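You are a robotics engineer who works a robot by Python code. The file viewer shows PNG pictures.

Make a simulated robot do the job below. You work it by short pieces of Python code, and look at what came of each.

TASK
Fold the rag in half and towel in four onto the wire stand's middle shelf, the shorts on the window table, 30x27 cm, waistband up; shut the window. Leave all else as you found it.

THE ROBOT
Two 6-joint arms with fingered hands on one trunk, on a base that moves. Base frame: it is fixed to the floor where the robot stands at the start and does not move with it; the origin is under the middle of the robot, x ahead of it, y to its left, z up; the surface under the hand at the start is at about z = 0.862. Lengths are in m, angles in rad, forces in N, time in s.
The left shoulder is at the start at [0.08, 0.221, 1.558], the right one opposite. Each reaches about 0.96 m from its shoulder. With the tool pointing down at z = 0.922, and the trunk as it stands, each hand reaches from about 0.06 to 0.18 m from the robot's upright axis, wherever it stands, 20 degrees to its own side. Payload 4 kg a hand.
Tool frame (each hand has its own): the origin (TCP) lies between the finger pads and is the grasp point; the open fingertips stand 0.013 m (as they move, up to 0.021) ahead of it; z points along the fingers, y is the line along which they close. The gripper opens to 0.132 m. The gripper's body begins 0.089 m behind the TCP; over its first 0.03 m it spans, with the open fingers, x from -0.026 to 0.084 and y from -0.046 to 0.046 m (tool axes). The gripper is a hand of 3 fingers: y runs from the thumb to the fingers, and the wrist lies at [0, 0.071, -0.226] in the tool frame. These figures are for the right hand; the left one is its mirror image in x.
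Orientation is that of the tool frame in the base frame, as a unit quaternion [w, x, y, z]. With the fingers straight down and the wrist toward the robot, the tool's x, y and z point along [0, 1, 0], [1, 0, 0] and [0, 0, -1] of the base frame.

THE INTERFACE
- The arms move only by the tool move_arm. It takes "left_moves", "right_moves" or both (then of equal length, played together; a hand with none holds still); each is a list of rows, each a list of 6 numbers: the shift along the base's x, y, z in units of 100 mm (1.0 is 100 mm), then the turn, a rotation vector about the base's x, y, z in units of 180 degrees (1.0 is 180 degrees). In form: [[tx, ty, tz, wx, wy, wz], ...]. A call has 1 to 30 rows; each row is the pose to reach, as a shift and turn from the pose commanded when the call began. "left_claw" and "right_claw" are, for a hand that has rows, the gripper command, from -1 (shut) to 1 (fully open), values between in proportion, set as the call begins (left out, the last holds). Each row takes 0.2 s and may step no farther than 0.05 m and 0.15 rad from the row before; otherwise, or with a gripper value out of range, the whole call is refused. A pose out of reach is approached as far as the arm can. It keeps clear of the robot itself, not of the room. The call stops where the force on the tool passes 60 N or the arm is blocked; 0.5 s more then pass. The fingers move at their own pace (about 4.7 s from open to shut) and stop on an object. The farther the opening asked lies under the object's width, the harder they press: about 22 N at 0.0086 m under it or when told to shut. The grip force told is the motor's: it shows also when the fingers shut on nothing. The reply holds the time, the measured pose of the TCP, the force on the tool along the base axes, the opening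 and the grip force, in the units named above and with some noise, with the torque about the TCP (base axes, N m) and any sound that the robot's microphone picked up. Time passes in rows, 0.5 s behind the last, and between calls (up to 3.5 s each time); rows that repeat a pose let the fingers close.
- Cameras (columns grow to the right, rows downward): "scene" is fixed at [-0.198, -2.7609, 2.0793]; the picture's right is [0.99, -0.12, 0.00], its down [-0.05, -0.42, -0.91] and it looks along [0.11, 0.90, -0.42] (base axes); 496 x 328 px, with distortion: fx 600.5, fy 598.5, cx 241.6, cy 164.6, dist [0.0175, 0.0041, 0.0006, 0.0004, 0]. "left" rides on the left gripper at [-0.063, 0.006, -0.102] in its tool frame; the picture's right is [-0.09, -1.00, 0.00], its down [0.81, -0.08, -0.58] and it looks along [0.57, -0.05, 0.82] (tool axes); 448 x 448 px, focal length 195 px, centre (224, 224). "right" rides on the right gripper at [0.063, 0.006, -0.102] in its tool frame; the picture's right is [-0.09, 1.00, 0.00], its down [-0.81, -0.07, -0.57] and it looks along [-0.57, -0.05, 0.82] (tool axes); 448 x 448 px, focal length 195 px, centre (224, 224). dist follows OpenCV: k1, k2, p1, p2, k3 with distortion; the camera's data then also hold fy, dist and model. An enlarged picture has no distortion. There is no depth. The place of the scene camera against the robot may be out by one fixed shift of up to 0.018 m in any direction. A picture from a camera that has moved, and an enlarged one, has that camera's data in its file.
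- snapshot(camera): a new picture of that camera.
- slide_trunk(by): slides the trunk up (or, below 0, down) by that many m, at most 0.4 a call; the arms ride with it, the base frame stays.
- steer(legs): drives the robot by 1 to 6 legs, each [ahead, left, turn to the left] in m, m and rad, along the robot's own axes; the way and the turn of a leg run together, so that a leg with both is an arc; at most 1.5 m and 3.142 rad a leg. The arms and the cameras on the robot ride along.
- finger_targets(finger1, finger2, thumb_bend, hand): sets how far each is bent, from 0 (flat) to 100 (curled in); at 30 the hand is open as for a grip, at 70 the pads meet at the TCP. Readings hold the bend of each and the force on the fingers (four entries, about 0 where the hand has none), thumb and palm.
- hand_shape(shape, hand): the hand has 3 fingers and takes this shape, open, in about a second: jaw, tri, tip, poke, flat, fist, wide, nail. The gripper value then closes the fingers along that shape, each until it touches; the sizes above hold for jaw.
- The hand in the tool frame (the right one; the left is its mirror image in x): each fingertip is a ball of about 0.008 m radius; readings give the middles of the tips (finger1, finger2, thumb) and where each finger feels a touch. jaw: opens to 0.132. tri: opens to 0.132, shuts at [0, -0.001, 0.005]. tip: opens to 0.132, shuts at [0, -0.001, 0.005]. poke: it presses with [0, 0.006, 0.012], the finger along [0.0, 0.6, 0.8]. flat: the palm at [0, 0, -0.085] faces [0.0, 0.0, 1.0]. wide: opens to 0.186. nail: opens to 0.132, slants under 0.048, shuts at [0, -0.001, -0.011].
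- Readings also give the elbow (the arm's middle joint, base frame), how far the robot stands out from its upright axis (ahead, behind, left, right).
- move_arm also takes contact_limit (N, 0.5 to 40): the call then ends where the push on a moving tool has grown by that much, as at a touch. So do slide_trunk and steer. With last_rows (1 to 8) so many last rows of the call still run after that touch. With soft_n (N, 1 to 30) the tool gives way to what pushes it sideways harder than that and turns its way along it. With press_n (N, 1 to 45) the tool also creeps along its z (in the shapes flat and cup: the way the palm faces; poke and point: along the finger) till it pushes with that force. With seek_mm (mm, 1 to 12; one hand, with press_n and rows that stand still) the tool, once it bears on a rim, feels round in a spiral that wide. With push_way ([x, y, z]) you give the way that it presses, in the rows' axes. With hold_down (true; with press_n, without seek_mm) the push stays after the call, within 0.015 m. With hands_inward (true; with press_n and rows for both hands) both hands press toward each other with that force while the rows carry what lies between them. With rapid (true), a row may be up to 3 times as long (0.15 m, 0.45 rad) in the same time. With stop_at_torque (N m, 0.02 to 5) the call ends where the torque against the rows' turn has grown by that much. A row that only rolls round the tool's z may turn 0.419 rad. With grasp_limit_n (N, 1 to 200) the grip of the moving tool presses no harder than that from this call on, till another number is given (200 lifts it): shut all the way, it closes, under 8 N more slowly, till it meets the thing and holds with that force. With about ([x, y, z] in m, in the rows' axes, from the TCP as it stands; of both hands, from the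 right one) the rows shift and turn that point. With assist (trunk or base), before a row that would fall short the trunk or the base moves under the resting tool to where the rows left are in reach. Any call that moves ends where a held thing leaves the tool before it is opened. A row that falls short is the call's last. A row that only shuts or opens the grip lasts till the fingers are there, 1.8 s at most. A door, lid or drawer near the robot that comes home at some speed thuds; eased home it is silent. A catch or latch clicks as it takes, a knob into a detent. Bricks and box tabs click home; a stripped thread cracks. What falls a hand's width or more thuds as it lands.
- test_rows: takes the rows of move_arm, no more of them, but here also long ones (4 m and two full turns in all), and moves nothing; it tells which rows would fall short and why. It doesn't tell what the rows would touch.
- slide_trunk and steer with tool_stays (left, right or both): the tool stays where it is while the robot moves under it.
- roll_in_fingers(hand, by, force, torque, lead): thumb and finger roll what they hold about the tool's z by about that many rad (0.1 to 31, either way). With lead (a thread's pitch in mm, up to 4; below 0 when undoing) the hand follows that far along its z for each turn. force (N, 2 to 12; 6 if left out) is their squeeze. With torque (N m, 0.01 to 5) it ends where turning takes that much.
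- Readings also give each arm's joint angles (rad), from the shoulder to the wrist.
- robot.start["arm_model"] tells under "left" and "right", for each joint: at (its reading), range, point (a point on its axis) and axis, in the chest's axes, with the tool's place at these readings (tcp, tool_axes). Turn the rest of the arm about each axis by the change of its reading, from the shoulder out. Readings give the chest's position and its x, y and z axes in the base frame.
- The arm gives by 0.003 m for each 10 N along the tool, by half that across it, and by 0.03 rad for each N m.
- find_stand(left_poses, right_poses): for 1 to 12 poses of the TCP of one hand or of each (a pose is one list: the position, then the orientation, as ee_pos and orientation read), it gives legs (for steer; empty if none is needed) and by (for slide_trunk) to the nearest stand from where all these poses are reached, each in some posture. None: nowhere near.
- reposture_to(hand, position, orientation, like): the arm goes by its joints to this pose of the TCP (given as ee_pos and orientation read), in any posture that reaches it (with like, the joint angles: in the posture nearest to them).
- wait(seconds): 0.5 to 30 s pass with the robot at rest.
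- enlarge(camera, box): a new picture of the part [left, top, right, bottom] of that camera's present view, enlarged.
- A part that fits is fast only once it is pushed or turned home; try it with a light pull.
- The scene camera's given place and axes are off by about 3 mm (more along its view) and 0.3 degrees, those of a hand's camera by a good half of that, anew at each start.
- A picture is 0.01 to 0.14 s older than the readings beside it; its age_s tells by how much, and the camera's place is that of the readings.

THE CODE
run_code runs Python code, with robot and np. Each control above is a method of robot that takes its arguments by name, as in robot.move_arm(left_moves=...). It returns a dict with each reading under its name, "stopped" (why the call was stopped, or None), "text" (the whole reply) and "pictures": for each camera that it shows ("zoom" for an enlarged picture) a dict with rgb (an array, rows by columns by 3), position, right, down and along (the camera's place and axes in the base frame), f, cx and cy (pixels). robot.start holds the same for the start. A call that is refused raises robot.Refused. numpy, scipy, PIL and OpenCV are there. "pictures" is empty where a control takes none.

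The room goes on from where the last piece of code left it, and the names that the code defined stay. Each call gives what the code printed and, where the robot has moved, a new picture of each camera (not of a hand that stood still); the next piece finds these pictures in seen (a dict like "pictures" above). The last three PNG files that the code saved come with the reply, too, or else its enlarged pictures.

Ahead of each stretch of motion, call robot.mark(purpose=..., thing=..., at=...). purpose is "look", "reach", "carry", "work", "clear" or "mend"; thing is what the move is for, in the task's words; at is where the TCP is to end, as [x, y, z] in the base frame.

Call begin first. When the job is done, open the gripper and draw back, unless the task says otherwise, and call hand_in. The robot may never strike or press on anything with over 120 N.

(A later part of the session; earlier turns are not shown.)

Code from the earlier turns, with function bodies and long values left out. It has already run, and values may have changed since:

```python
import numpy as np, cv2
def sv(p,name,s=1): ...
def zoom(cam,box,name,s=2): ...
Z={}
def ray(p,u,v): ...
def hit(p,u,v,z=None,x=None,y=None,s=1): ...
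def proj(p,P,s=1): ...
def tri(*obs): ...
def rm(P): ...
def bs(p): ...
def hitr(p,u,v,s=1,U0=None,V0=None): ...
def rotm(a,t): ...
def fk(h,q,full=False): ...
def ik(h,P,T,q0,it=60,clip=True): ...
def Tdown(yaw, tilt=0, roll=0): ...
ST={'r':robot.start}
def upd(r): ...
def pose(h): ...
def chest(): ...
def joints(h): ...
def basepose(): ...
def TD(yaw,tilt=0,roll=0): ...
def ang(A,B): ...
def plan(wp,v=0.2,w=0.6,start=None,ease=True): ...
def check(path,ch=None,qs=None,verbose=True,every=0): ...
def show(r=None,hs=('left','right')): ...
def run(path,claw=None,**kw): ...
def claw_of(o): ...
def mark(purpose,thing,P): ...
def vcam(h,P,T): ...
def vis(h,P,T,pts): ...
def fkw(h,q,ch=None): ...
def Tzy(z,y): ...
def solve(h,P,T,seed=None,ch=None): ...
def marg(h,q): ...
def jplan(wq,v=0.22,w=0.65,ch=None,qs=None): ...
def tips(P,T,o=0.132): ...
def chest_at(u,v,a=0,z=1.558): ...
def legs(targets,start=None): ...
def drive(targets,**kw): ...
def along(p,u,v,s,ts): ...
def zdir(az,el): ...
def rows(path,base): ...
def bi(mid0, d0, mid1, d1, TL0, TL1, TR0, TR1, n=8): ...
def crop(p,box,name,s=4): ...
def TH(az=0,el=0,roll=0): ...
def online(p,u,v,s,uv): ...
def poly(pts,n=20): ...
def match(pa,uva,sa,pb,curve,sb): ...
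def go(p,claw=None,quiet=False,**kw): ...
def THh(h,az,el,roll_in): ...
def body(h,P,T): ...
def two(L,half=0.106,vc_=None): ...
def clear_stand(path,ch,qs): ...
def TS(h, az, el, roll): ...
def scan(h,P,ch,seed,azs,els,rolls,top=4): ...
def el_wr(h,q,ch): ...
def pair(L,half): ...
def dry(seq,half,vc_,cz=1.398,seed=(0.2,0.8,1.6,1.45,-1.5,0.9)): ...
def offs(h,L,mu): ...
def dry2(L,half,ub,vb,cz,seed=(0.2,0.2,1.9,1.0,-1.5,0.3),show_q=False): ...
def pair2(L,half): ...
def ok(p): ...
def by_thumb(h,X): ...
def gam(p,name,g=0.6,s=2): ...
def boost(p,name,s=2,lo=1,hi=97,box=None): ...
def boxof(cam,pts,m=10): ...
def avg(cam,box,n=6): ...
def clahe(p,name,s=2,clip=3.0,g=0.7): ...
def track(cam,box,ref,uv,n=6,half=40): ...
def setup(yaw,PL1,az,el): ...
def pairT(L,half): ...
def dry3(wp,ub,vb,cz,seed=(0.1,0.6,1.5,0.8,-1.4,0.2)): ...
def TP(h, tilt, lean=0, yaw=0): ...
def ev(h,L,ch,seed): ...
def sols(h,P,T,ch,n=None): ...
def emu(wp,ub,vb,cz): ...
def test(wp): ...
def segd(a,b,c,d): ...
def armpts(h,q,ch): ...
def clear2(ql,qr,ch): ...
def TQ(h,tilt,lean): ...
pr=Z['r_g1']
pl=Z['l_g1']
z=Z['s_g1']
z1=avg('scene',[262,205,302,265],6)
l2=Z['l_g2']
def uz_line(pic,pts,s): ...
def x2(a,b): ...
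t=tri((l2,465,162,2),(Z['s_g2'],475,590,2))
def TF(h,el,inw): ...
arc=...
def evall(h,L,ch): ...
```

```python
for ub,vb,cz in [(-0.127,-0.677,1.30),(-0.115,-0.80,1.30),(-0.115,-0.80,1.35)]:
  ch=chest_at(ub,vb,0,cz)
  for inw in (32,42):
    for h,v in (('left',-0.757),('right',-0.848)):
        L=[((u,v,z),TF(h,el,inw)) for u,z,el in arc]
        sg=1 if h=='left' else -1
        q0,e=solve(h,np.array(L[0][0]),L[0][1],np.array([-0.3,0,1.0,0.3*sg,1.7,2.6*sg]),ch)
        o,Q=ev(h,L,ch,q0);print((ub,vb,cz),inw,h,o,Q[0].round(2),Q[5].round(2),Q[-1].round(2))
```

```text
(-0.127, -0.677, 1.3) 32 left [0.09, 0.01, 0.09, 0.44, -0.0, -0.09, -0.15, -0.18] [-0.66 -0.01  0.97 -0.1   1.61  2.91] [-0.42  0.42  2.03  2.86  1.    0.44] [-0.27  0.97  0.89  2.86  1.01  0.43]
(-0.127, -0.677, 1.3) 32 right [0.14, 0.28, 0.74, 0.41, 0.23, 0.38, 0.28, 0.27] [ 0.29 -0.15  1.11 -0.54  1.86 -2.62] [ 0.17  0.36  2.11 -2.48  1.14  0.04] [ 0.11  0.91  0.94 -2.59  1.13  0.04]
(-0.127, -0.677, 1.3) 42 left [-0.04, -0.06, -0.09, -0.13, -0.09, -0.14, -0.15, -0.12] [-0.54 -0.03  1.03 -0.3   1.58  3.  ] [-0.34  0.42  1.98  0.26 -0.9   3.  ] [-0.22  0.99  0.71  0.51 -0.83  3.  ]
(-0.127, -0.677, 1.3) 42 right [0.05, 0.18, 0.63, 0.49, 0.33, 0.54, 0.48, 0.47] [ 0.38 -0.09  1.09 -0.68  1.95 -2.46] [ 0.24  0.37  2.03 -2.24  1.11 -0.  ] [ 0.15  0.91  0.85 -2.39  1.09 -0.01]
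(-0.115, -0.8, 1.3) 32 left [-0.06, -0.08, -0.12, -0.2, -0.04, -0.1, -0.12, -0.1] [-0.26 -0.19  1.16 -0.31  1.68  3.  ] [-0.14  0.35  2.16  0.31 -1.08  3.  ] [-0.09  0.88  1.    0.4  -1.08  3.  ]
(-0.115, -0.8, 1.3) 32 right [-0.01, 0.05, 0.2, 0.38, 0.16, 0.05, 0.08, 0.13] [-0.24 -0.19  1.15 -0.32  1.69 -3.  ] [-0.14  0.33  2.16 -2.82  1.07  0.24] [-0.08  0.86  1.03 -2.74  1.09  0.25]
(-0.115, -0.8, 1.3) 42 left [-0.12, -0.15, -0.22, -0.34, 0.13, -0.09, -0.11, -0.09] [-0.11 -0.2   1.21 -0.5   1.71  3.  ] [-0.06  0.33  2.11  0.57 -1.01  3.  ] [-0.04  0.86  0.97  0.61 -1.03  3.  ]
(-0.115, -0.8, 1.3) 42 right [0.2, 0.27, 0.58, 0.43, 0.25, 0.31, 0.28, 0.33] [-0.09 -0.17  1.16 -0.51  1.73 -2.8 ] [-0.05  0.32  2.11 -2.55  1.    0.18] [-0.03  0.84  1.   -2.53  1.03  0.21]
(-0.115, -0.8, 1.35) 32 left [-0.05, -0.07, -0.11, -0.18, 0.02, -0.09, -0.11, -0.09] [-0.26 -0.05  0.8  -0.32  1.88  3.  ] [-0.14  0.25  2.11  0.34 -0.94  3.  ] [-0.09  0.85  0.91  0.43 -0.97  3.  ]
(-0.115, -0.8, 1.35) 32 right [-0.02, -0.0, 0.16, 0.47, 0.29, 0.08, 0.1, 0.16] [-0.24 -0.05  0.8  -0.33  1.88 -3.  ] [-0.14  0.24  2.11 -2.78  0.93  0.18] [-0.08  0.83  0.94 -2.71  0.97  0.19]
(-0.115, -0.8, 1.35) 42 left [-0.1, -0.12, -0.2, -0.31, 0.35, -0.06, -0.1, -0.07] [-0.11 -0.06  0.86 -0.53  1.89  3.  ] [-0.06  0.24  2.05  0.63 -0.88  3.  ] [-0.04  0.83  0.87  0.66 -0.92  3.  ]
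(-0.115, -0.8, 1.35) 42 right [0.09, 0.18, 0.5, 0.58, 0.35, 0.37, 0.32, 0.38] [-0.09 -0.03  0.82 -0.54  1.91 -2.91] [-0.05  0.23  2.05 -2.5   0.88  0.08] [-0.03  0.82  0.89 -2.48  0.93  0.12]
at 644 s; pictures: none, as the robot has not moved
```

```python
def TF(h,el,inw,ro=0):
    sg=1 if h=='right' else -1
    return rotm([0,1,0],-np.radians(el))@Tzy(np.array([np.cos(np.radians(inw)),sg*np.sin(np.radians(inw)),0]),np.array([0,0,-1.]))@rotm([0,0,1],np.radians(ro))
arc2=[(0.335,0.835,20),(0.372,0.872,20),(0.345,0.905,0),(0.355,0.94,-8),(0.37,0.98,-16),(0.40,1.02,-26),(0.44,1.06,-36),(0.53,1.10,-54),(0.63,1.04,-75),(0.685,0.965,-88)]
ch=chest()
ramp=np.array([0,0,0,0,0,0.2,0.4,0.7,1,1])
for h,v,seed,inws in (('left',-0.757,(-0.9,0,1,-2.6,-1.7,-0.5),(-10,0,8)),('right',-0.848,(0.3,0,1,2.6,-1.7,0.5),(30,40))):
  for inw in inws:
    for ro in (0,-15,15):
        L=[((u,v,z),TF(h,el,inw,ro*k)) for (u,z,el),k in zip(arc2,ramp)]
        q0,e=solve(h,np.array(L[0][0]),L[0][1],np.array(seed,float),ch)
        o,Q=ev(h,L,ch,q0);print(h,inw,ro,o,Q[0].round(2),Q[7].round(2),Q[-1].round(2))
```

```text
left -10 0 [-0.06, 0.08, 0.55, 0.72, 0.76, 0.63, 0.6, 0.29, 0.31, -0.02] [-1.05  0.45  0.24 -2.49 -2.01 -0.74] [-0.71  0.62  1.75 -0.86 -1.29 -2.71] [-0.47  1.25  0.33 -0.5  -1.01 -2.6 ]
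left -10 -15 [-0.06, 0.08, 0.55, 0.72, 0.76, 0.64, 0.62, 0.48, 0.59, -0.03] [-1.05  0.45  0.24 -2.49 -2.01 -0.74] [-0.72  0.64  1.71 -0.99 -1.34 -2.52] [-0.49  1.2   0.43 -0.64 -1.15 -2.34]
left -10 15 [-0.06, 0.08, 0.55, 0.72, 0.76, 0.62, 0.49, 0.09, 0.02, -0.02] [-1.05  0.45  0.24 -2.49 -2.01 -0.74] [-0.69  0.61  1.78 -0.73 -1.26 -2.91] [-0.45  1.4   0.03 -0.35 -0.79 -2.86]
left 0 0 [0.07, 0.14, 0.49, 0.69, 0.66, 0.53, 0.49, 0.3, 0.3, -0.01] [-0.99  0.23  0.63 -2.67 -1.94 -0.75] [-0.65  0.58  1.85 -0.67 -1.25 -2.71] [-0.42  1.37  0.09 -0.39 -0.81 -2.54]
left 0 -15 [0.07, 0.14, 0.49, 0.69, 0.66, 0.54, 0.51, 0.49, 0.58, -0.02] [-0.99  0.23  0.63 -2.67 -1.94 -0.75] [-0.67  0.59  1.82 -0.8  -1.3  -2.51] [-0.44  1.4   0.03 -0.56 -0.9  -2.21]
left 0 15 [0.07, 0.14, 0.49, 0.69, 0.66, 0.52, 0.47, 0.09, 0.01, 0.06] [-0.99  0.23  0.63 -2.67 -1.94 -0.75] [-0.63  0.56  1.88 -0.53 -1.21 -2.91] [-0.4   1.31  0.21 -0.14 -0.8  -2.94]
left 8 0 [0.07, 0.03, 0.41, 0.63, 0.59, 0.46, 0.42, 0.3, 0.31, 0.35] [-0.93  0.13  0.77 -2.79 -1.81 -0.66] [-0.6   0.54  1.92 -0.51 -1.2  -2.7 ] [-0.38  1.19  0.46 -0.19 -0.93 -2.65]
left 8 -15 [0.07, 0.03, 0.41, 0.63, 0.59, 0.47, 0.44, 0.5, 0.58, -0.0] [-0.93  0.13  0.77 -2.79 -1.81 -0.66] [-0.62  0.56  1.89 -0.64 -1.26 -2.51] [-0.4   1.31  0.22 -0.4  -0.92 -2.27]
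left 8 15 [0.07, 0.03, 0.41, 0.63, 0.59, 0.45, 0.41, 0.1, 0.02, -0.0] [-0.93  0.13  0.77 -2.79 -1.81 -0.66] [-0.57  0.53  1.94 -0.37 -1.16 -2.9 ] [-0.36  1.15  0.54  0.03 -0.91 -3.  ]
right 30 0 [0.21, 0.21, 0.37, 0.52, 0.39, 0.25, 0.21, -0.06, -0.07, -0.05] [ 0.26 -0.18  1.15  2.63 -1.8   0.5 ] [ 0.14  0.39  2.11  0.59 -1.18  3.  ] [ 0.09  0.92  0.92  0.51 -1.12  3.  ]
right 30 -15 [0.21, 0.21, 0.37, 0.52, 0.39, 0.26, 0.23, 0.0, 0.04, 0.14] [ 0.26 -0.18  1.15  2.63 -1.8   0.5 ] [ 0.17  0.38  2.09  0.75 -1.17  3.  ] [ 0.11  0.92  0.88  0.72 -1.13  2.86]
right 30 15 [0.21, 0.21, 0.37, 0.52, 0.39, 0.25, 0.04, -0.12, -0.14, -0.13] [ 0.26 -0.18  1.15  2.63 -1.8   0.5 ] [ 0.12  0.41  2.13  0.43 -1.23  3.  ] [ 0.06  0.96  0.88  0.32 -1.15  3.  ]
right 40 0 [0.12, 0.25, 0.5, 0.63, 0.47, 0.34, 0.31, -0.05, -0.06, -0.04] [ 0.36 -0.12  1.13  2.49 -1.89  0.67] [ 0.21  0.39  2.03  0.82 -1.14  3.  ] [ 0.14  0.92  0.85  0.71 -1.09  3.  ]
right 40 -15 [0.12, 0.25, 0.5, 0.63, 0.47, 0.35, 0.33, 0.05, 0.07, 0.2] [ 0.36 -0.12  1.13  2.49 -1.89  0.67] [ 0.23  0.39  2.    0.98 -1.14  2.95] [ 0.15  0.94  0.78  0.93 -1.1   2.8 ]
right 40 15 [0.12, 0.25, 0.5, 0.63, 0.47, 0.33, 0.16, -0.11, -0.14, -0.12] [ 0.36 -0.12  1.13  2.49 -1.89  0.67] [ 0.2   0.4   2.06  0.67 -1.18  3.  ] [ 0.12  0.96  0.82  0.51 -1.11  3.  ]
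at 644 s; pictures: none, as the robot has not moved
```

```python
arc3=[(0.322,0.85,20),(0.372,0.853,20),(0.370,0.883,20),(0.348,0.892,18),(0.352,0.94,-6),(0.37,0.98,-16),(0.40,1.02,-26),(0.44,1.06,-36),(0.53,1.10,-54),(0.63,1.04,-74),(0.685,0.965,-85)]
ramp=np.array([0,0,0,0,0,0.1,0.3,0.55,1,1,0.85])
for cz in (1.30,1.25):
  ch=chest_at(-0.127,-0.677,-0.007,cz)
  for h,v,seed,inws,ro in (('left',-0.757,(-0.9,0,1,-2.6,-1.7,-0.5),((2,12),(0,8)),0),('right',-0.842,(0.3,0,1,2.6,-1.7,0.5),((36,40),(32,36)),-20)):
    for i0,i1 in inws:
        L=[((u,v,z),TF(h,el,i0+(i1-i0)*k,ro*k)) for (u,z,el),k in zip(arc3,ramp)]
        q0,e=solve(h,np.array(L[0][0]),L[0][1],np.array(seed,float),ch)
        o,Q=ev(h,L,ch,q0);print(cz,h,i0,i1,o,Q[0].round(2),Q[-1].round(2),el_wr(h,Q[0],ch))
```

```text
1.3 left 2 12 [0.16, 0.12, 0.11, 0.16, 0.63, 0.63, 0.48, 0.43, 0.31, 0.32, 0.34] [-1.01  0.12  0.84 -2.7  -1.83 -0.8 ] [-0.38  1.08  0.68 -0.17 -0.96 -2.66] (array([-0.002, -0.528,  0.933]), array([ 0.134, -0.749,  0.707]))
1.3 left 0 8 [0.14, 0.15, 0.14, 0.18, 0.64, 0.65, 0.51, 0.45, 0.31, 0.31, 0.36] [-1.02  0.15  0.81 -2.68 -1.86 -0.82] [-0.4   1.11  0.61 -0.24 -0.96 -2.64] (array([ 0.002, -0.536,  0.935]), array([ 0.134, -0.757,  0.706]))
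1.3 right 36 40 [0.2, 0.24, 0.29, 0.3, 0.55, 0.44, 0.33, 0.32, 0.24, 0.18, 0.26] [ 0.32 -0.21  1.25  2.55 -1.81  0.64] [ 0.15  0.9   0.85  0.96 -1.09  2.74] (array([-0.087, -0.885,  0.925]), array([ 0.175, -0.975,  0.721]))
1.3 right 32 36 [0.23, 0.23, 0.23, 0.24, 0.51, 0.4, 0.29, 0.28, 0.22, 0.16, 0.23] [ 0.28 -0.23  1.26  2.61 -1.77  0.56] [ 0.13  0.89  0.9   0.87 -1.1   2.77] (array([-0.096, -0.884,  0.926]), array([ 0.166, -0.962,  0.718]))
1.25 left 2 12 [0.15, 0.11, 0.11, 0.16, 0.7, 0.51, 0.39, 0.37, 0.26, 0.29, 0.32] [-1.01  0.02  1.15 -2.72 -1.65 -0.89] [-0.38  1.11  0.75 -0.15 -1.07 -2.68] (array([-0.023, -0.494,  0.876]), array([ 0.134, -0.749,  0.707]))
1.25 left 0 8 [0.17, 0.13, 0.13, 0.18, 0.7, 0.53, 0.42, 0.39, 0.25, 0.28, 0.33] [-1.02  0.03  1.13 -2.7  -1.68 -0.92] [-0.4   1.14  0.7  -0.22 -1.08 -2.67] (array([-0.019, -0.5  ,  0.877]), array([ 0.134, -0.757,  0.706]))
1.25 right 36 40 [0.3, 0.28, 0.28, 0.3, 0.47, 0.3, 0.22, 0.24, 0.12, 0.08, 0.15] [ 0.32 -0.29  1.49  2.56 -1.68  0.72] [ 0.15  0.92  0.95  0.91 -1.16  2.85] (array([-0.114, -0.876,  0.88 ]), array([ 0.175, -0.975,  0.721]))
1.25 right 32 36 [0.25, 0.23, 0.23, 0.25, 0.45, 0.27, 0.18, 0.2, 0.1, 0.07, 0.13] [ 0.28 -0.31  1.5   2.62 -1.64  0.64] [ 0.13  0.92  0.98  0.83 -1.17  2.87] (array([-0.124, -0.876,  0.881]), array([ 0.166, -0.962,  0.718]))
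at 644 s; pictures: none, as the robot has not moved
```

```python
VL,VR=-0.757,-0.842
Lf=[((0.302,-0.748,0.905),TS('left',22,-2,-90)),((0.308,-0.755,0.87),TS('left',10,10,-140)),((0.32,VL,0.85),TF('left',20,2))]
R=[((0.37,-0.915,1.03),TS('right',25,-12,120)),((0.308,-0.89,0.925),TS('right',33,8,155)),((0.32,VR-0.005,0.85),TF('right',20,36))]
p=plan({'left':Lf,'right':R},v=0.15,w=0.65)
print(ok(p));res=check(p)
print([round(float(clear2(a,b,chest())),3) for a,b in zip(res['left']['Q'],res['right']['Q'])])
for h in p: print(h,[(round(float(tips(P,T,0.11)[:,0].max()),3),round(float(tips(P,T,0.11)[:,2].min()),3)) for P,T in p[h]])
```

```text
True
left 22 rows worst 0.0001 margin 0.16 jump 0.13 q [-1.015  0.118  0.844 -2.699 -1.835 -0.798] elbow [-0.004 -0.529  0.933] wrist [ 0.132 -0.749  0.707]
right 22 rows worst 0.0002 margin 0.19 jump 0.09 q [ 0.339 -0.212  1.254  2.542 -1.819  0.647] elbow [-0.088 -0.886  0.926] wrist [ 0.172 -0.98   0.721]
[0.265, 0.263, 0.252, 0.241, 0.229, 0.22, 0.213, 0.208, 0.203, 0.202, 0.191, 0.179, 0.168, 0.158, 0.149, 0.14, 0.131, 0.121, 0.112, 0.102, 0.094, 0.09]
left [(0.323, 0.876), (0.324, 0.878), (0.326, 0.882), (0.328, 0.886), (0.329, 0.891), (0.33, 0.895), (0.33, 0.9), (0.329, 0.894), (0.328, 0.883), (0.325, 0.871), (0.323, 0.859), (0.32, 0.847), (0.318, 0.836), (0.315, 0.827), (0.315, 0.818), (0.32, 0.811), (0.326, 0.805), (0.331, 0.8), (0.336, 0.796), (0.341, 0.794), (0.345, 0.793), (0.347, 0.792)]
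right [(0.517, 1.069), (0.499, 1.061), (0.478, 1.051), (0.459, 1.04), (0.441, 1.028), (0.425, 1.016), (0.41, 1.003), (0.398, 0.99), (0.387, 0.975), (0.376, 0.958), (0.365, 0.939), (0.355, 0.921), (0.347, 0.902), (0.341, 0.885), (0.339, 0.869), (0.339, 0.855), (0.34, 0.842), (0.341, 0.829), (0.343, 0.816), (0.346, 0.805), (0.349, 0.795), (0.352, 0.79)]
at 644 s; pictures: scene
```

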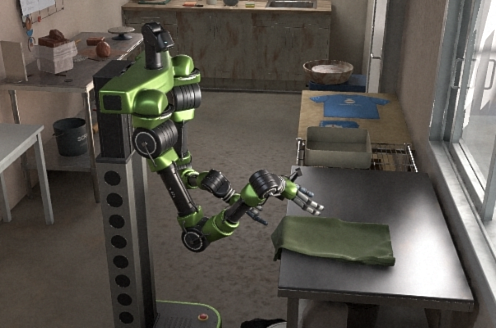

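```python
mark('reach','shorts',[0.348,VR,0.892])
r=go(p,claw={'left':claw_of(0.11),'right':claw_of(0.11)},quiet=True)
z=avg('scene',[225,190,325,280],4); gam(z,'a.png',0.55); Z['s_h1']=z
pr=avg('right',[60,0,400,340],3);Z['r_h1']=pr;gam(pr,'b.png',0.6)
pl=avg('left',[60,0,400,340],3);Z['l_h1']=pl;gam(pl,'c.png',0.6)
```

```text
t 649.3 stopped None base [-0.127 -0.677 -0.007] chest z 1.3005
left [ 0.32  -0.757  0.85 ] z [ 0.94  -0.033  0.34 ] y [ 0.341 -0.    -0.94 ] F [-0.067  1.116  0.8  ] open 0.1101 grip 0.1 ff [0.0, 0.0, 0.0, 0.1, 0.1, 0.0] q [-1.025  0.108  0.862 -2.697 -1.833 -0.81 ]
right [ 0.32  -0.848  0.849] z [0.761 0.589 0.273] y [ 0.338 -0.001 -0.941] F [3.594 0.879 2.   ] open 0.1113 grip 0.0 ff [0.0, 0.1, 0.0, 0.1, 0.0, 0.0] q [ 0.349 -0.22   1.265  2.538 -1.822  0.654]
at 649 s; pictures: scene, right, left, a.png, b.png, c.png
```

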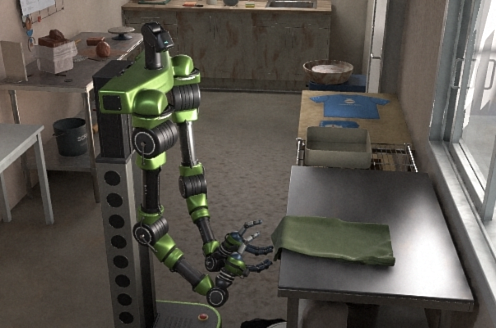

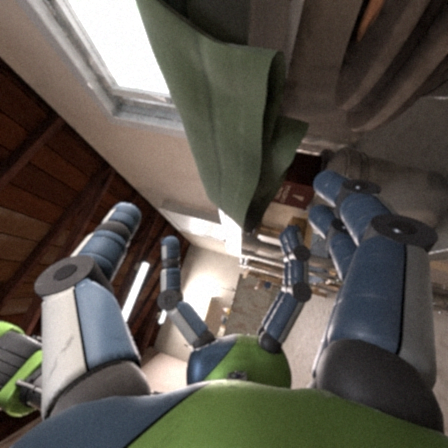

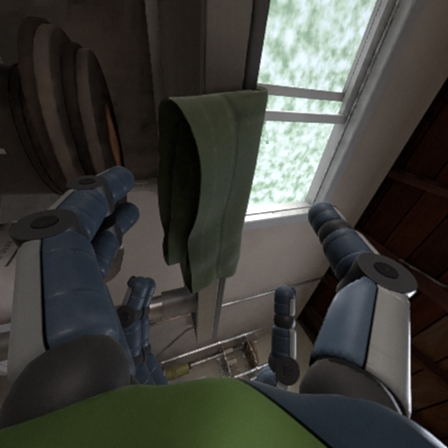

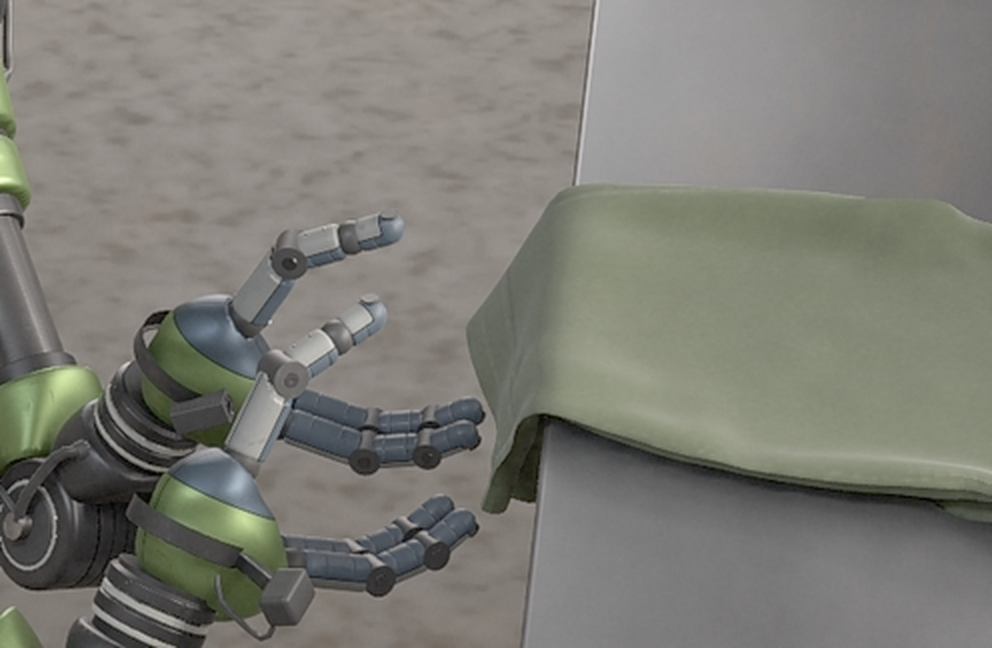

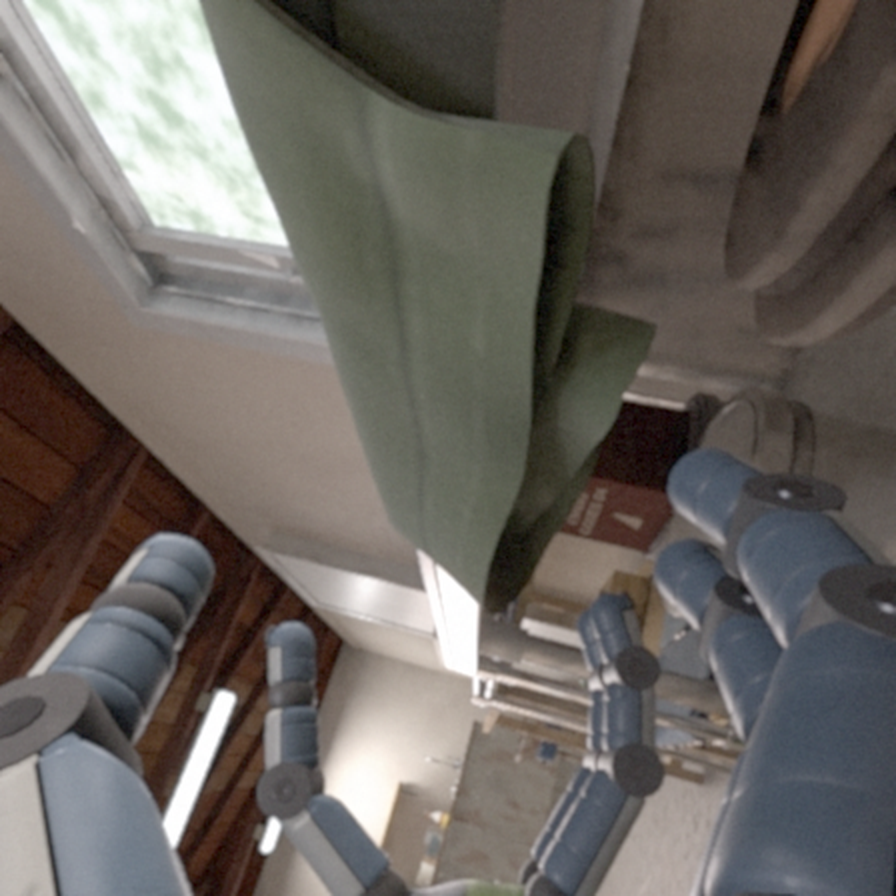

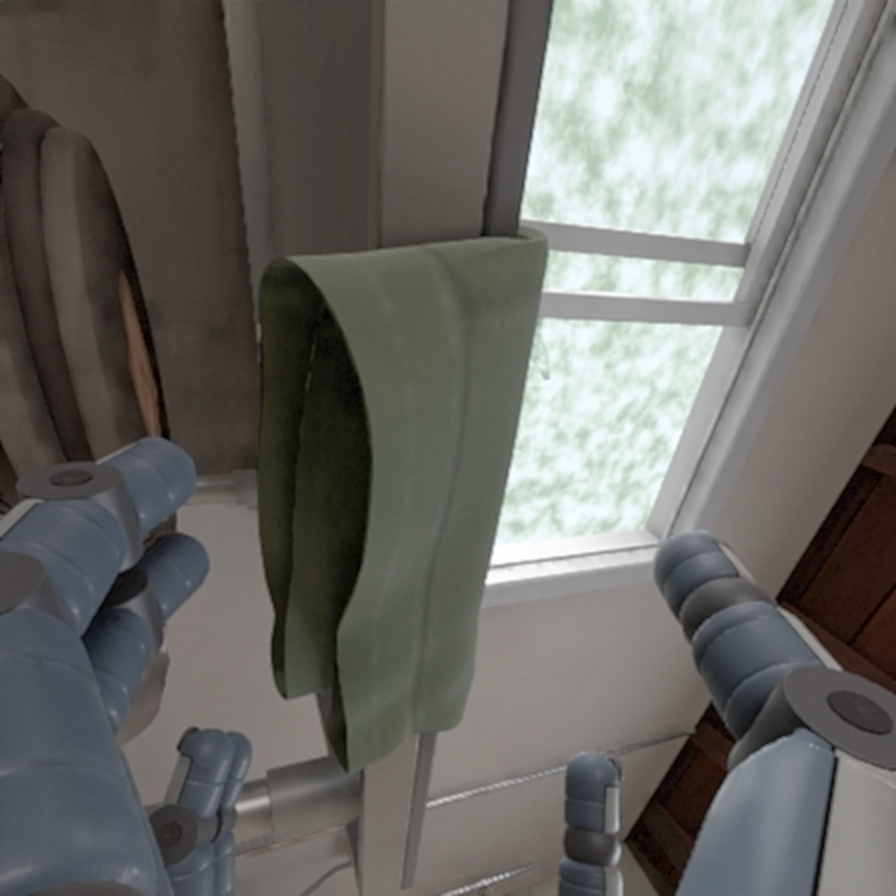

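```python
pl,pr=Z['l_h1'],Z['r_h1']
for n,a,b in [('fold',(283,258),(487,607)),('B',(288,698),(655,325)),('A',(350,770),(578,133))]:
    t=tri((pl,*a,2),(pr,*b,2));print(n,rm(t[0]),t[1])
# inner edge by epipolar search
inner_l=np.array([(262,290),(260,350),(259,450),(263,540),(275,600),(276,670)],float)
inner_r=np.array([(500,612),(520,600),(545,550),(575,490),(610,430),(635,380),(655,325)],float)
from scipy.interpolate import interp1d
fr=interp1d(np.linspace(0,1,len(inner_r)),inner_r,axis=0)
for a in inner_l:
    best=min(((tri((pl,*a,2),(pr,*fr(s),2))) for s in np.linspace(0,1,80)),key=lambda t:t[1][0]);print(a,rm(best[0]),best[1])
for h in ('left','right'):
    P,T=pose(h);print(h,np.array(ST['r'][h+'_fingertips'])@T.T+P)
```

```text
fold [ 0.356 -0.703  0.833] [0.0082, 0.0082]
B [ 0.381 -0.865  0.815] [0.002, 0.002]
A [ 0.368 -0.908  0.839] [0.0023, 0.0023]
[262. 290.] [ 0.38  -0.712  0.822] [0.0, 0.0]
[260. 350.] [ 0.385 -0.727  0.82 ] [0.0001, 0.0001]
[259. 450.] [ 0.39  -0.758  0.818] [0.0001, 0.0001]
[263. 540.] [ 0.388 -0.79   0.815] [0.0001, 0.0001]
[275. 600.] [ 0.378 -0.809  0.817] [0.0001, 0.0001]
[276. 670.] [ 0.377 -0.843  0.814] [0.0, 0.0]
left [[ 0.347 -0.745  0.794]
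 [ 0.346 -0.77   0.792]
 [ 0.302 -0.757  0.911]]
right [[ 0.352 -0.854  0.794]
 [ 0.339 -0.835  0.789]
 [ 0.301 -0.845  0.911]]
at 649 s; pictures: none, as the robot has not moved
```

```python
VL,VR=-0.755,-0.843
def both(L):
    return {'left':[((u+dl,VL,z),TF('left',el,il,0)) for u,z,el,dl,il,ir,ro in L],'right':[((u,VR,z),TF('right',el,ir,ro)) for u,z,el,dl,il,ir,ro in L]}
L=[(0.372,0.853,20,0.005,2,36,0),(0.379,0.868,20,0.004,2,36,0),(0.376,0.888,20,0.004,2,36,0),(0.357,0.898,20,0.002,2,36,0),(0.343,0.907,18,0.0,2,36,0)]
p=plan(both(L),v=0.06,w=0.5)
print(ok(p))
r=go(p,contact_limit=10)
z=avg('scene',[225,190,325,280],4); gam(z,'a.png',0.55); Z['s_h2']=z
pr=avg('right',[60,0,400,340],3);Z['r_h2']=pr;gam(pr,'b.png',0.6)
pl=avg('left',[60,0,400,340],3);Z['l_h2']=pl;gam(pl,'c.png',0.6)
```

```text
True
left 13 rows worst 0.0001 margin 0.10 jump 0.09 q [-0.966  0.012  1.197 -2.704 -1.57  -0.86 ] elbow [-0.023 -0.494  0.927] wrist [ 0.15  -0.747  0.77 ]
right 13 rows worst 0.0002 margin 0.20 jump 0.07 q [ 0.297 -0.261  1.505  2.562 -1.601  0.742] elbow [-0.107 -0.883  0.928] wrist [ 0.191 -0.976  0.783]
t 655.4 stopped None base [-0.127 -0.677 -0.007] chest z 1.3005
left [ 0.343 -0.755  0.906] z [ 0.951 -0.037  0.307] y [ 0.307  0.006 -0.952] F [0.03 1.14 0.  ] open 0.1103 grip 0.0 ff [0.0, 0.0, 0.2, 0.0, 0.0, 0.0] q [-0.974  0.003  1.21  -2.705 -1.567 -0.871]
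right [ 0.343 -0.843  0.907] z [0.769 0.589 0.249] y [ 0.311 -0.004 -0.95 ] F [3.935 1.169 1.6  ] open 0.1115 grip 0.1 ff [0.1, 0.0, 0.1, 0.0, 0.1, 0.1] q [ 0.304 -0.271  1.518  2.559 -1.606  0.745]
at 655 s; pictures: scene, right, left, a.png, b.png, c.png
```

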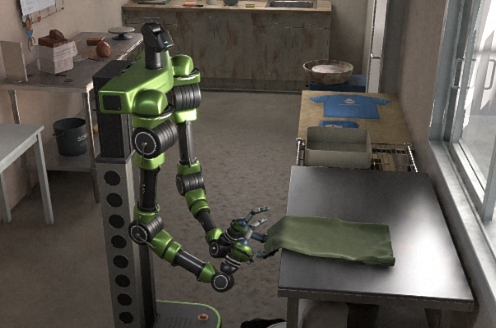

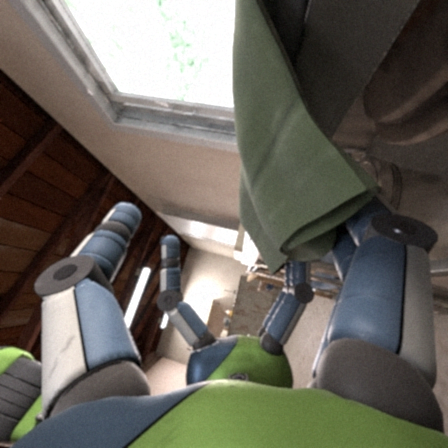

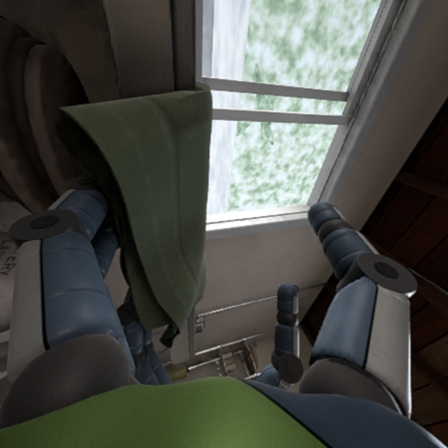

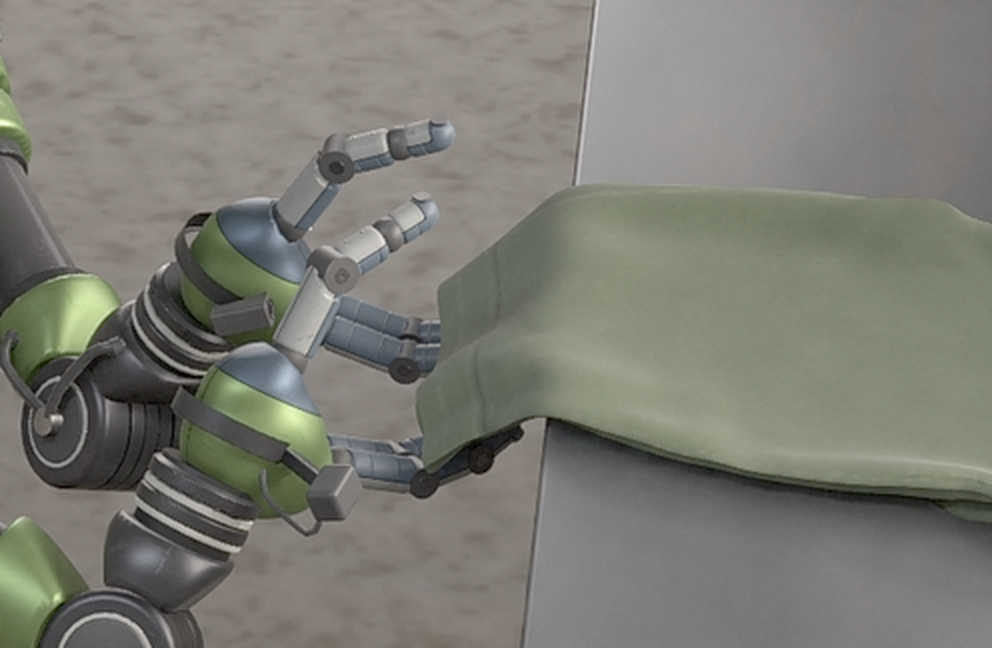

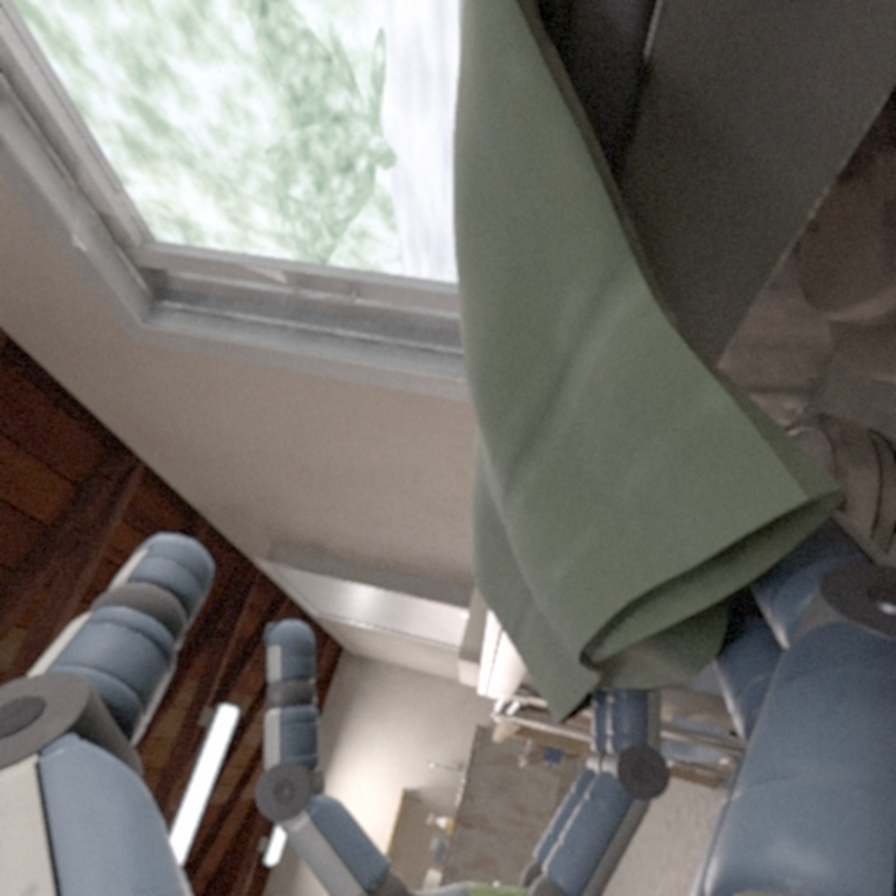

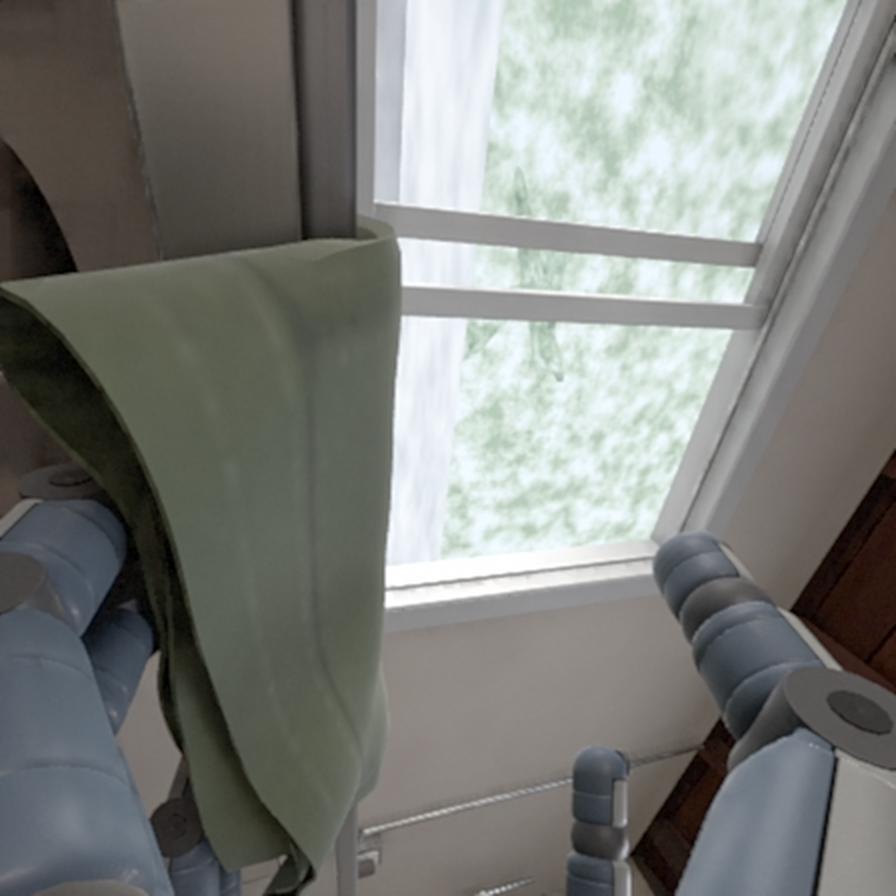

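```python
PL,TL=pose('left');PR,TR=pose('right')
r=run({'left':[(PL,TL)]*20,'right':[(PR,TR)]*20},claw={'left':-1,'right':-1});show(r)
z=avg('scene',[225,190,325,280],4); gam(z,'a.png',0.55); Z['s_h3']=z
pr=avg('right',[100,60,350,330],3);Z['r_h3']=pr;gam(pr,'b.png',0.6)
pl=avg('left',[100,60,350,330],3);Z['l_h3']=pl;gam(pl,'c.png',0.6)
```

```text
t 664.4 stopped None base [-0.127 -0.677 -0.007] chest z 1.3005
left [ 0.343 -0.755  0.907] z [ 0.951 -0.035  0.307] y [ 0.307  0.006 -0.952] F [ 0.313 -0.438  0.2  ] open 0.0 grip 21.7 ff [0.1, 0.0, 0.0, 0.1, 0.0, 0.0] q [-0.974  0.003  1.21  -2.705 -1.567 -0.871]
right [ 0.343 -0.843  0.907] z [0.77  0.588 0.248] y [ 0.31  -0.003 -0.951] F [4.526 2.961 1.9  ] open 0.0 grip 22.1 ff [0.0, 0.0, 0.0, 0.0, 0.0, 0.0] q [ 0.302 -0.271  1.518  2.559 -1.606  0.744]
at 664 s; pictures: scene, right, left, a.png, b.png, c.png
```

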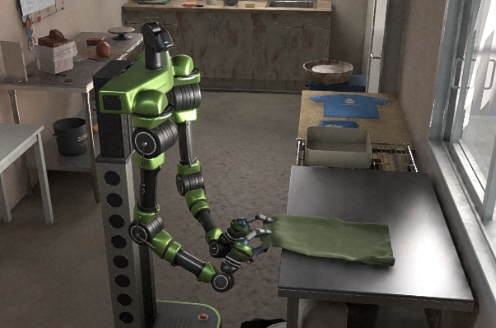

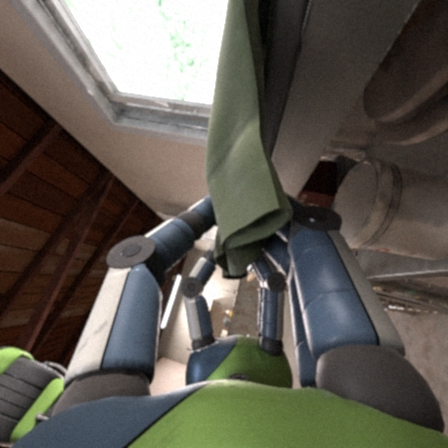

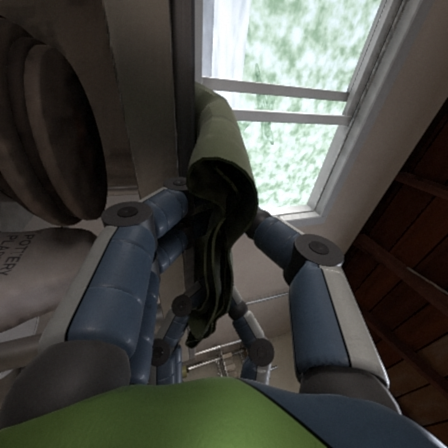

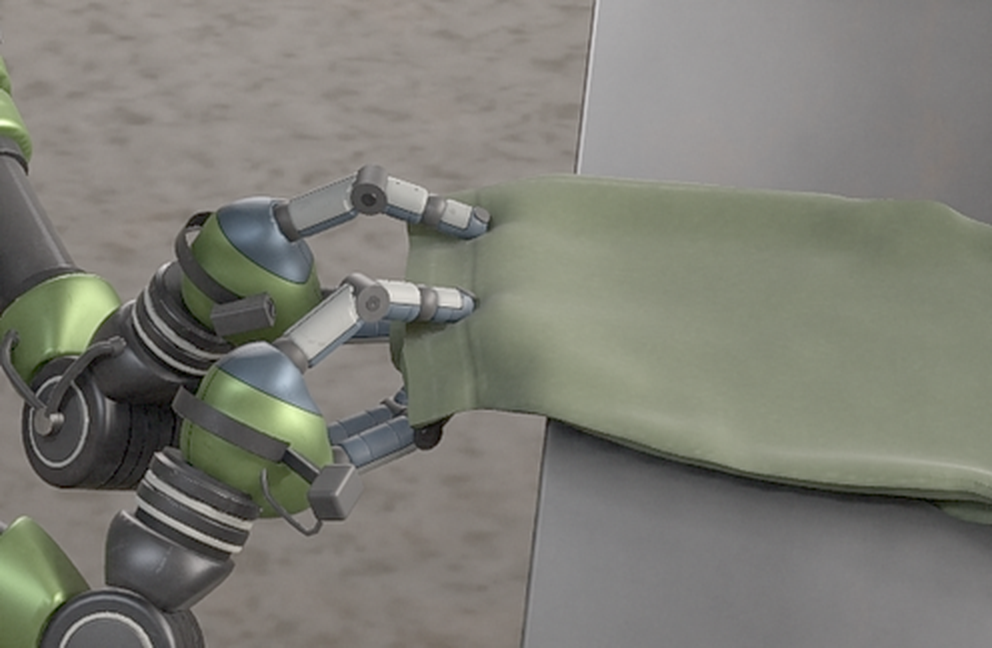

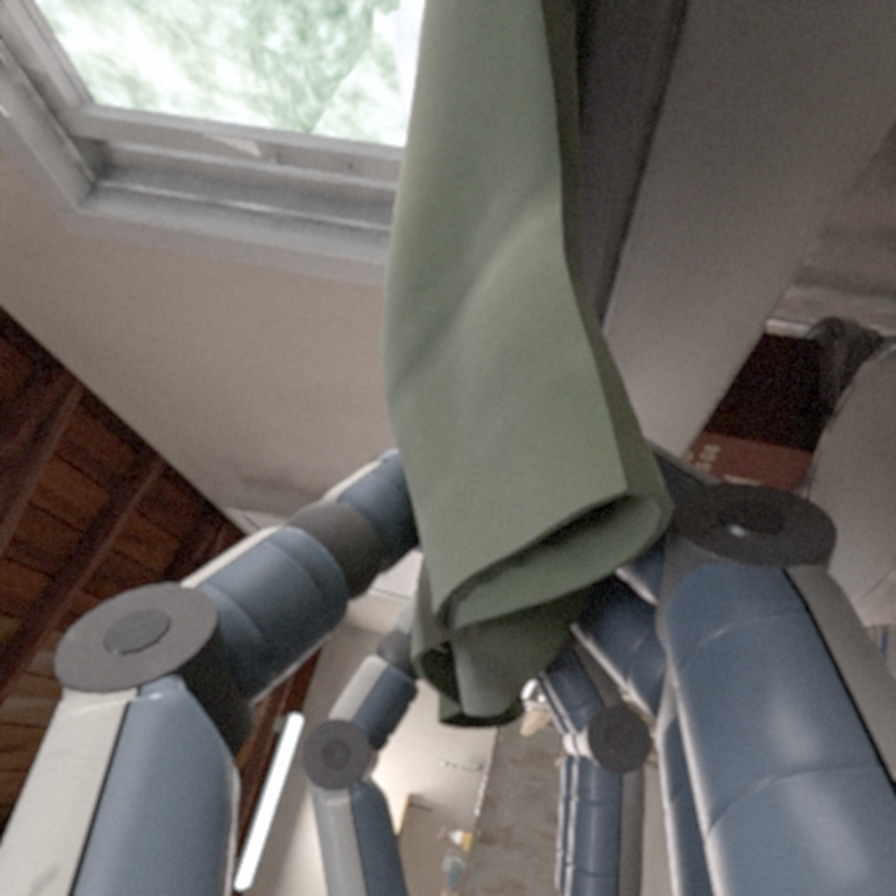

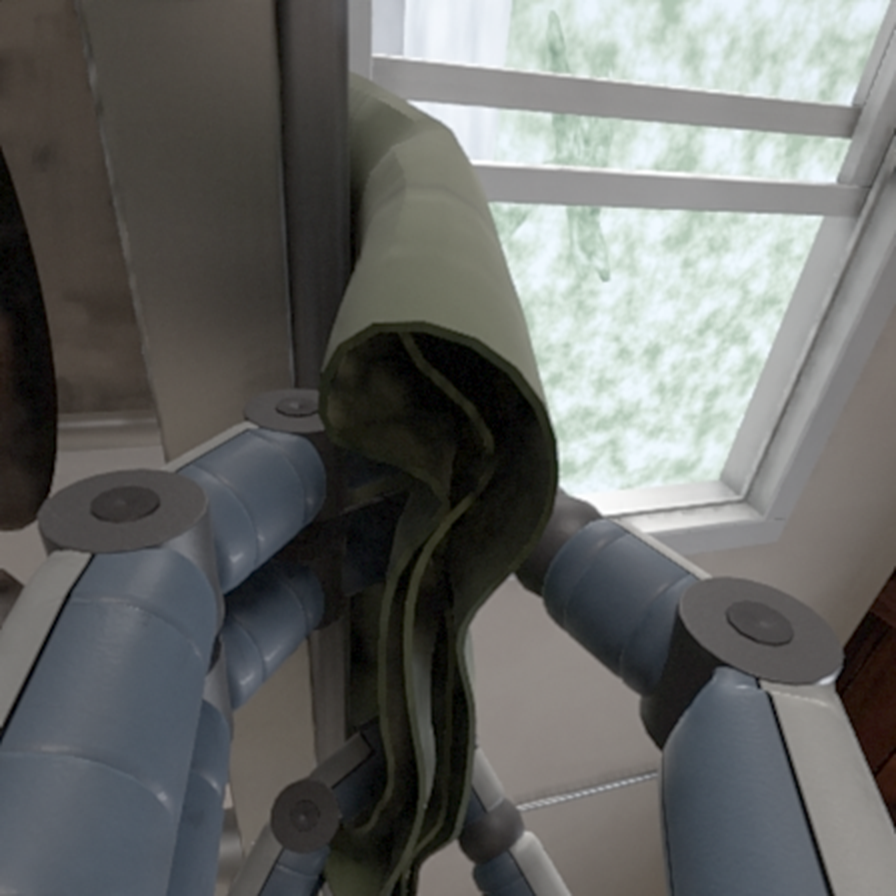

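```python
def both2(L):
    return {'left':[((u,VL+dv,z),TF('left',el,il,0)) for u,z,el,dv,il,ir,ro in L],'right':[((u,VR+dv,z),TF('right',el,ir,ro)) for u,z,el,dv,il,ir,ro in L]}
L=[(0.352,0.945,0,0,2,36,0),(0.378,0.99,-14,-0.002,3,36,-2),(0.412,1.03,-26,-0.004,5,37,-6),(0.452,1.065,-37,-0.007,7,38,-11),(0.53,1.095,-54,-0.012,12,40,-20),(0.62,1.05,-73,-0.018,13,40,-20),(0.665,0.995,-82,-0.021,14,40,-18)]
Lend=[(0.688,0.966,-85,-0.023,15,40,-17)]
p=plan(both2(L),v=0.12,w=0.55)
pe=plan(both2(L+Lend),v=0.12,w=0.55)
print(ok(p),ok(pe));res=check(pe)
print([round(float(clear2(a,b,chest())),3) for a,b in zip(res['left']['Q'],res['right']['Q'])])
```

```text
right hand would fall short: row 4, 5, 6 (row 4: the arm would meet the robot's body; short by 0.006 m and 0.0 right hand would fall short: row 4, 5 (row 4: the arm would meet the robot's body; short by 0.007 m and 0.035 
left 23 rows worst 0.0002 margin 0.20 jump 0.26 q [-0.378  1.108  0.597 -0.101 -0.891 -2.643] elbow [ 0.28  -0.591  1.168] wrist [ 0.599 -0.72   1.177]
right 23 rows worst 0.0002 margin 0.18 jump 0.26 q [ 0.185  0.935  0.773  1.001 -1.094  2.686] elbow [ 0.269 -0.962  1.109] wrist [ 0.607 -1.027  1.119]
[0.088, 0.088, 0.088, 0.088, 0.088, 0.088, 0.088, 0.088, 0.088, 0.088, 0.088, 0.088, 0.088, 0.088, 0.088, 0.088, 0.088, 0.088, 0.088, 0.088, 0.088, 0.088, 0.088]
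at 664 s; pictures: scene
```

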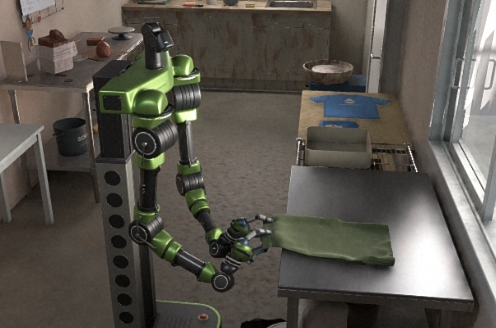

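```python
L=[(0.36,0.945,0,-0.002,2,41,0),(0.39,0.99,-15,-0.005,3,43,-2),(0.422,1.03,-27,-0.008,5,43,-6),(0.458,1.065,-38,-0.01,7,42,-11),(0.53,1.095,-54,-0.014,12,41,-20),(0.62,1.05,-73,-0.019,13,40,-20),(0.665,0.995,-82,-0.021,14,40,-18)]
p=plan(both2(L),v=0.11,w=0.5)
pe=plan(both2(L+Lend),v=0.11,w=0.5)
a,b=ok(p),ok(pe);print(a,b)
if a is True and b is True:
    mark('work','shorts',[0.688,VR-0.023,0.966])
    r=go(p)
    z=avg('scene',[270,150,420,280],4); gam(z,'a.png',0.6); Z['s_h4']=z
```

```text
True True
left 23 rows worst 0.0001 margin 0.20 jump 0.25 q [-0.4    0.972  0.943 -0.138 -1.06  -2.65 ] elbow [ 0.257 -0.59   1.122] wrist [ 0.565 -0.721  1.202]
right 23 rows worst 0.0001 margin 0.18 jump 0.20 q [ 0.192  0.824  1.056  0.977 -1.169  2.776] elbow [ 0.246 -0.96   1.074] wrist [ 0.576 -1.026  1.143]
t 669.6 stopped None base [-0.127 -0.677 -0.007] chest z 1.3005
left [ 0.665 -0.777  0.996] z [ 0.137 -0.244 -0.96 ] y [-0.99   0.003 -0.142] F [ 0.031 -3.493 -1.3  ] open 0.0 grip 22.4 ff [0.0, 0.1, 0.0, 0.1, 0.0, 0.1] q [-0.405  0.948  1.007 -0.138 -1.093 -2.653]
right [ 0.665 -0.864  0.994] z [ 0.106  0.642 -0.76 ] y [-0.915 -0.236 -0.327] F [0.692 2.64  0.   ] open 0.0 grip 21.5 ff [0.1, 0.1, 0.1, 0.0, 0.0, 0.0] q [ 0.194  0.799  1.117  0.965 -1.187  2.801]
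at 670 s; pictures: scene, right, left, a.png
```

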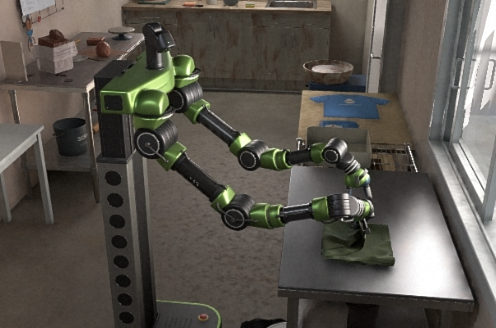

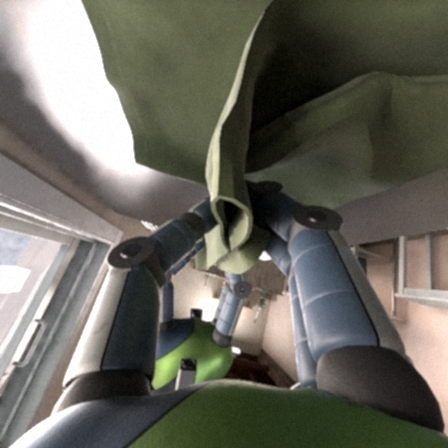

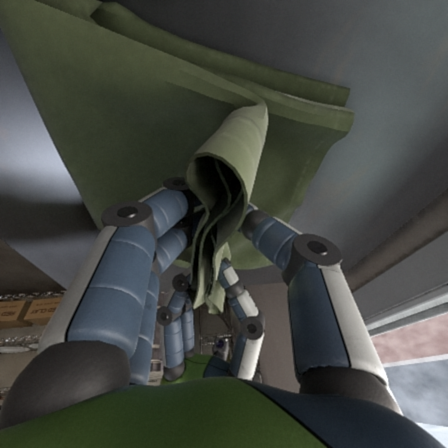

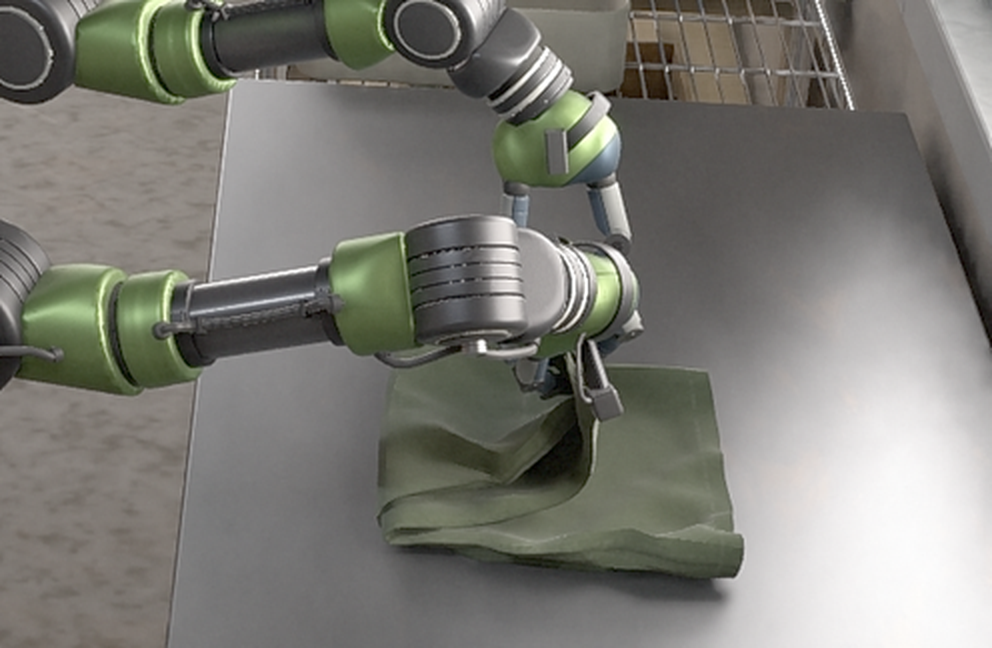

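```python
z=Z['s_h4']
for n,(u,v,zz) in {'fold R':(378,520,0.925),'fold M':(380,450,0.93),'fold L':(392,378,0.93),'in hem':(707,372,0.933),'out hem':(742,537,0.936)}.items(): print(n,rm(hit(z,u,v,z=zz,s=2)))
z1=avg('scene',[315,205,400,270],5); gam(z1,'a.png',0.6); Z['s_h5']=z1
pr=robot.snapshot(camera='right')['pictures']['right'];Z['r_h5']=pr;gam(pr,'b.png',0.7)
pl=robot.snapshot(camera='left')['pictures']['left'];Z['l_h5']=pl;gam(pl,'c.png',0.6)
```

```text
fold R [ 0.527 -0.97   0.925]
fold M [ 0.529 -0.887  0.93 ]
fold L [ 0.537 -0.786  0.93 ]
in hem [ 0.77  -0.754  0.933]
out hem [ 0.772 -0.978  0.936]
at 670 s; pictures: a.png, b.png, c.png
```

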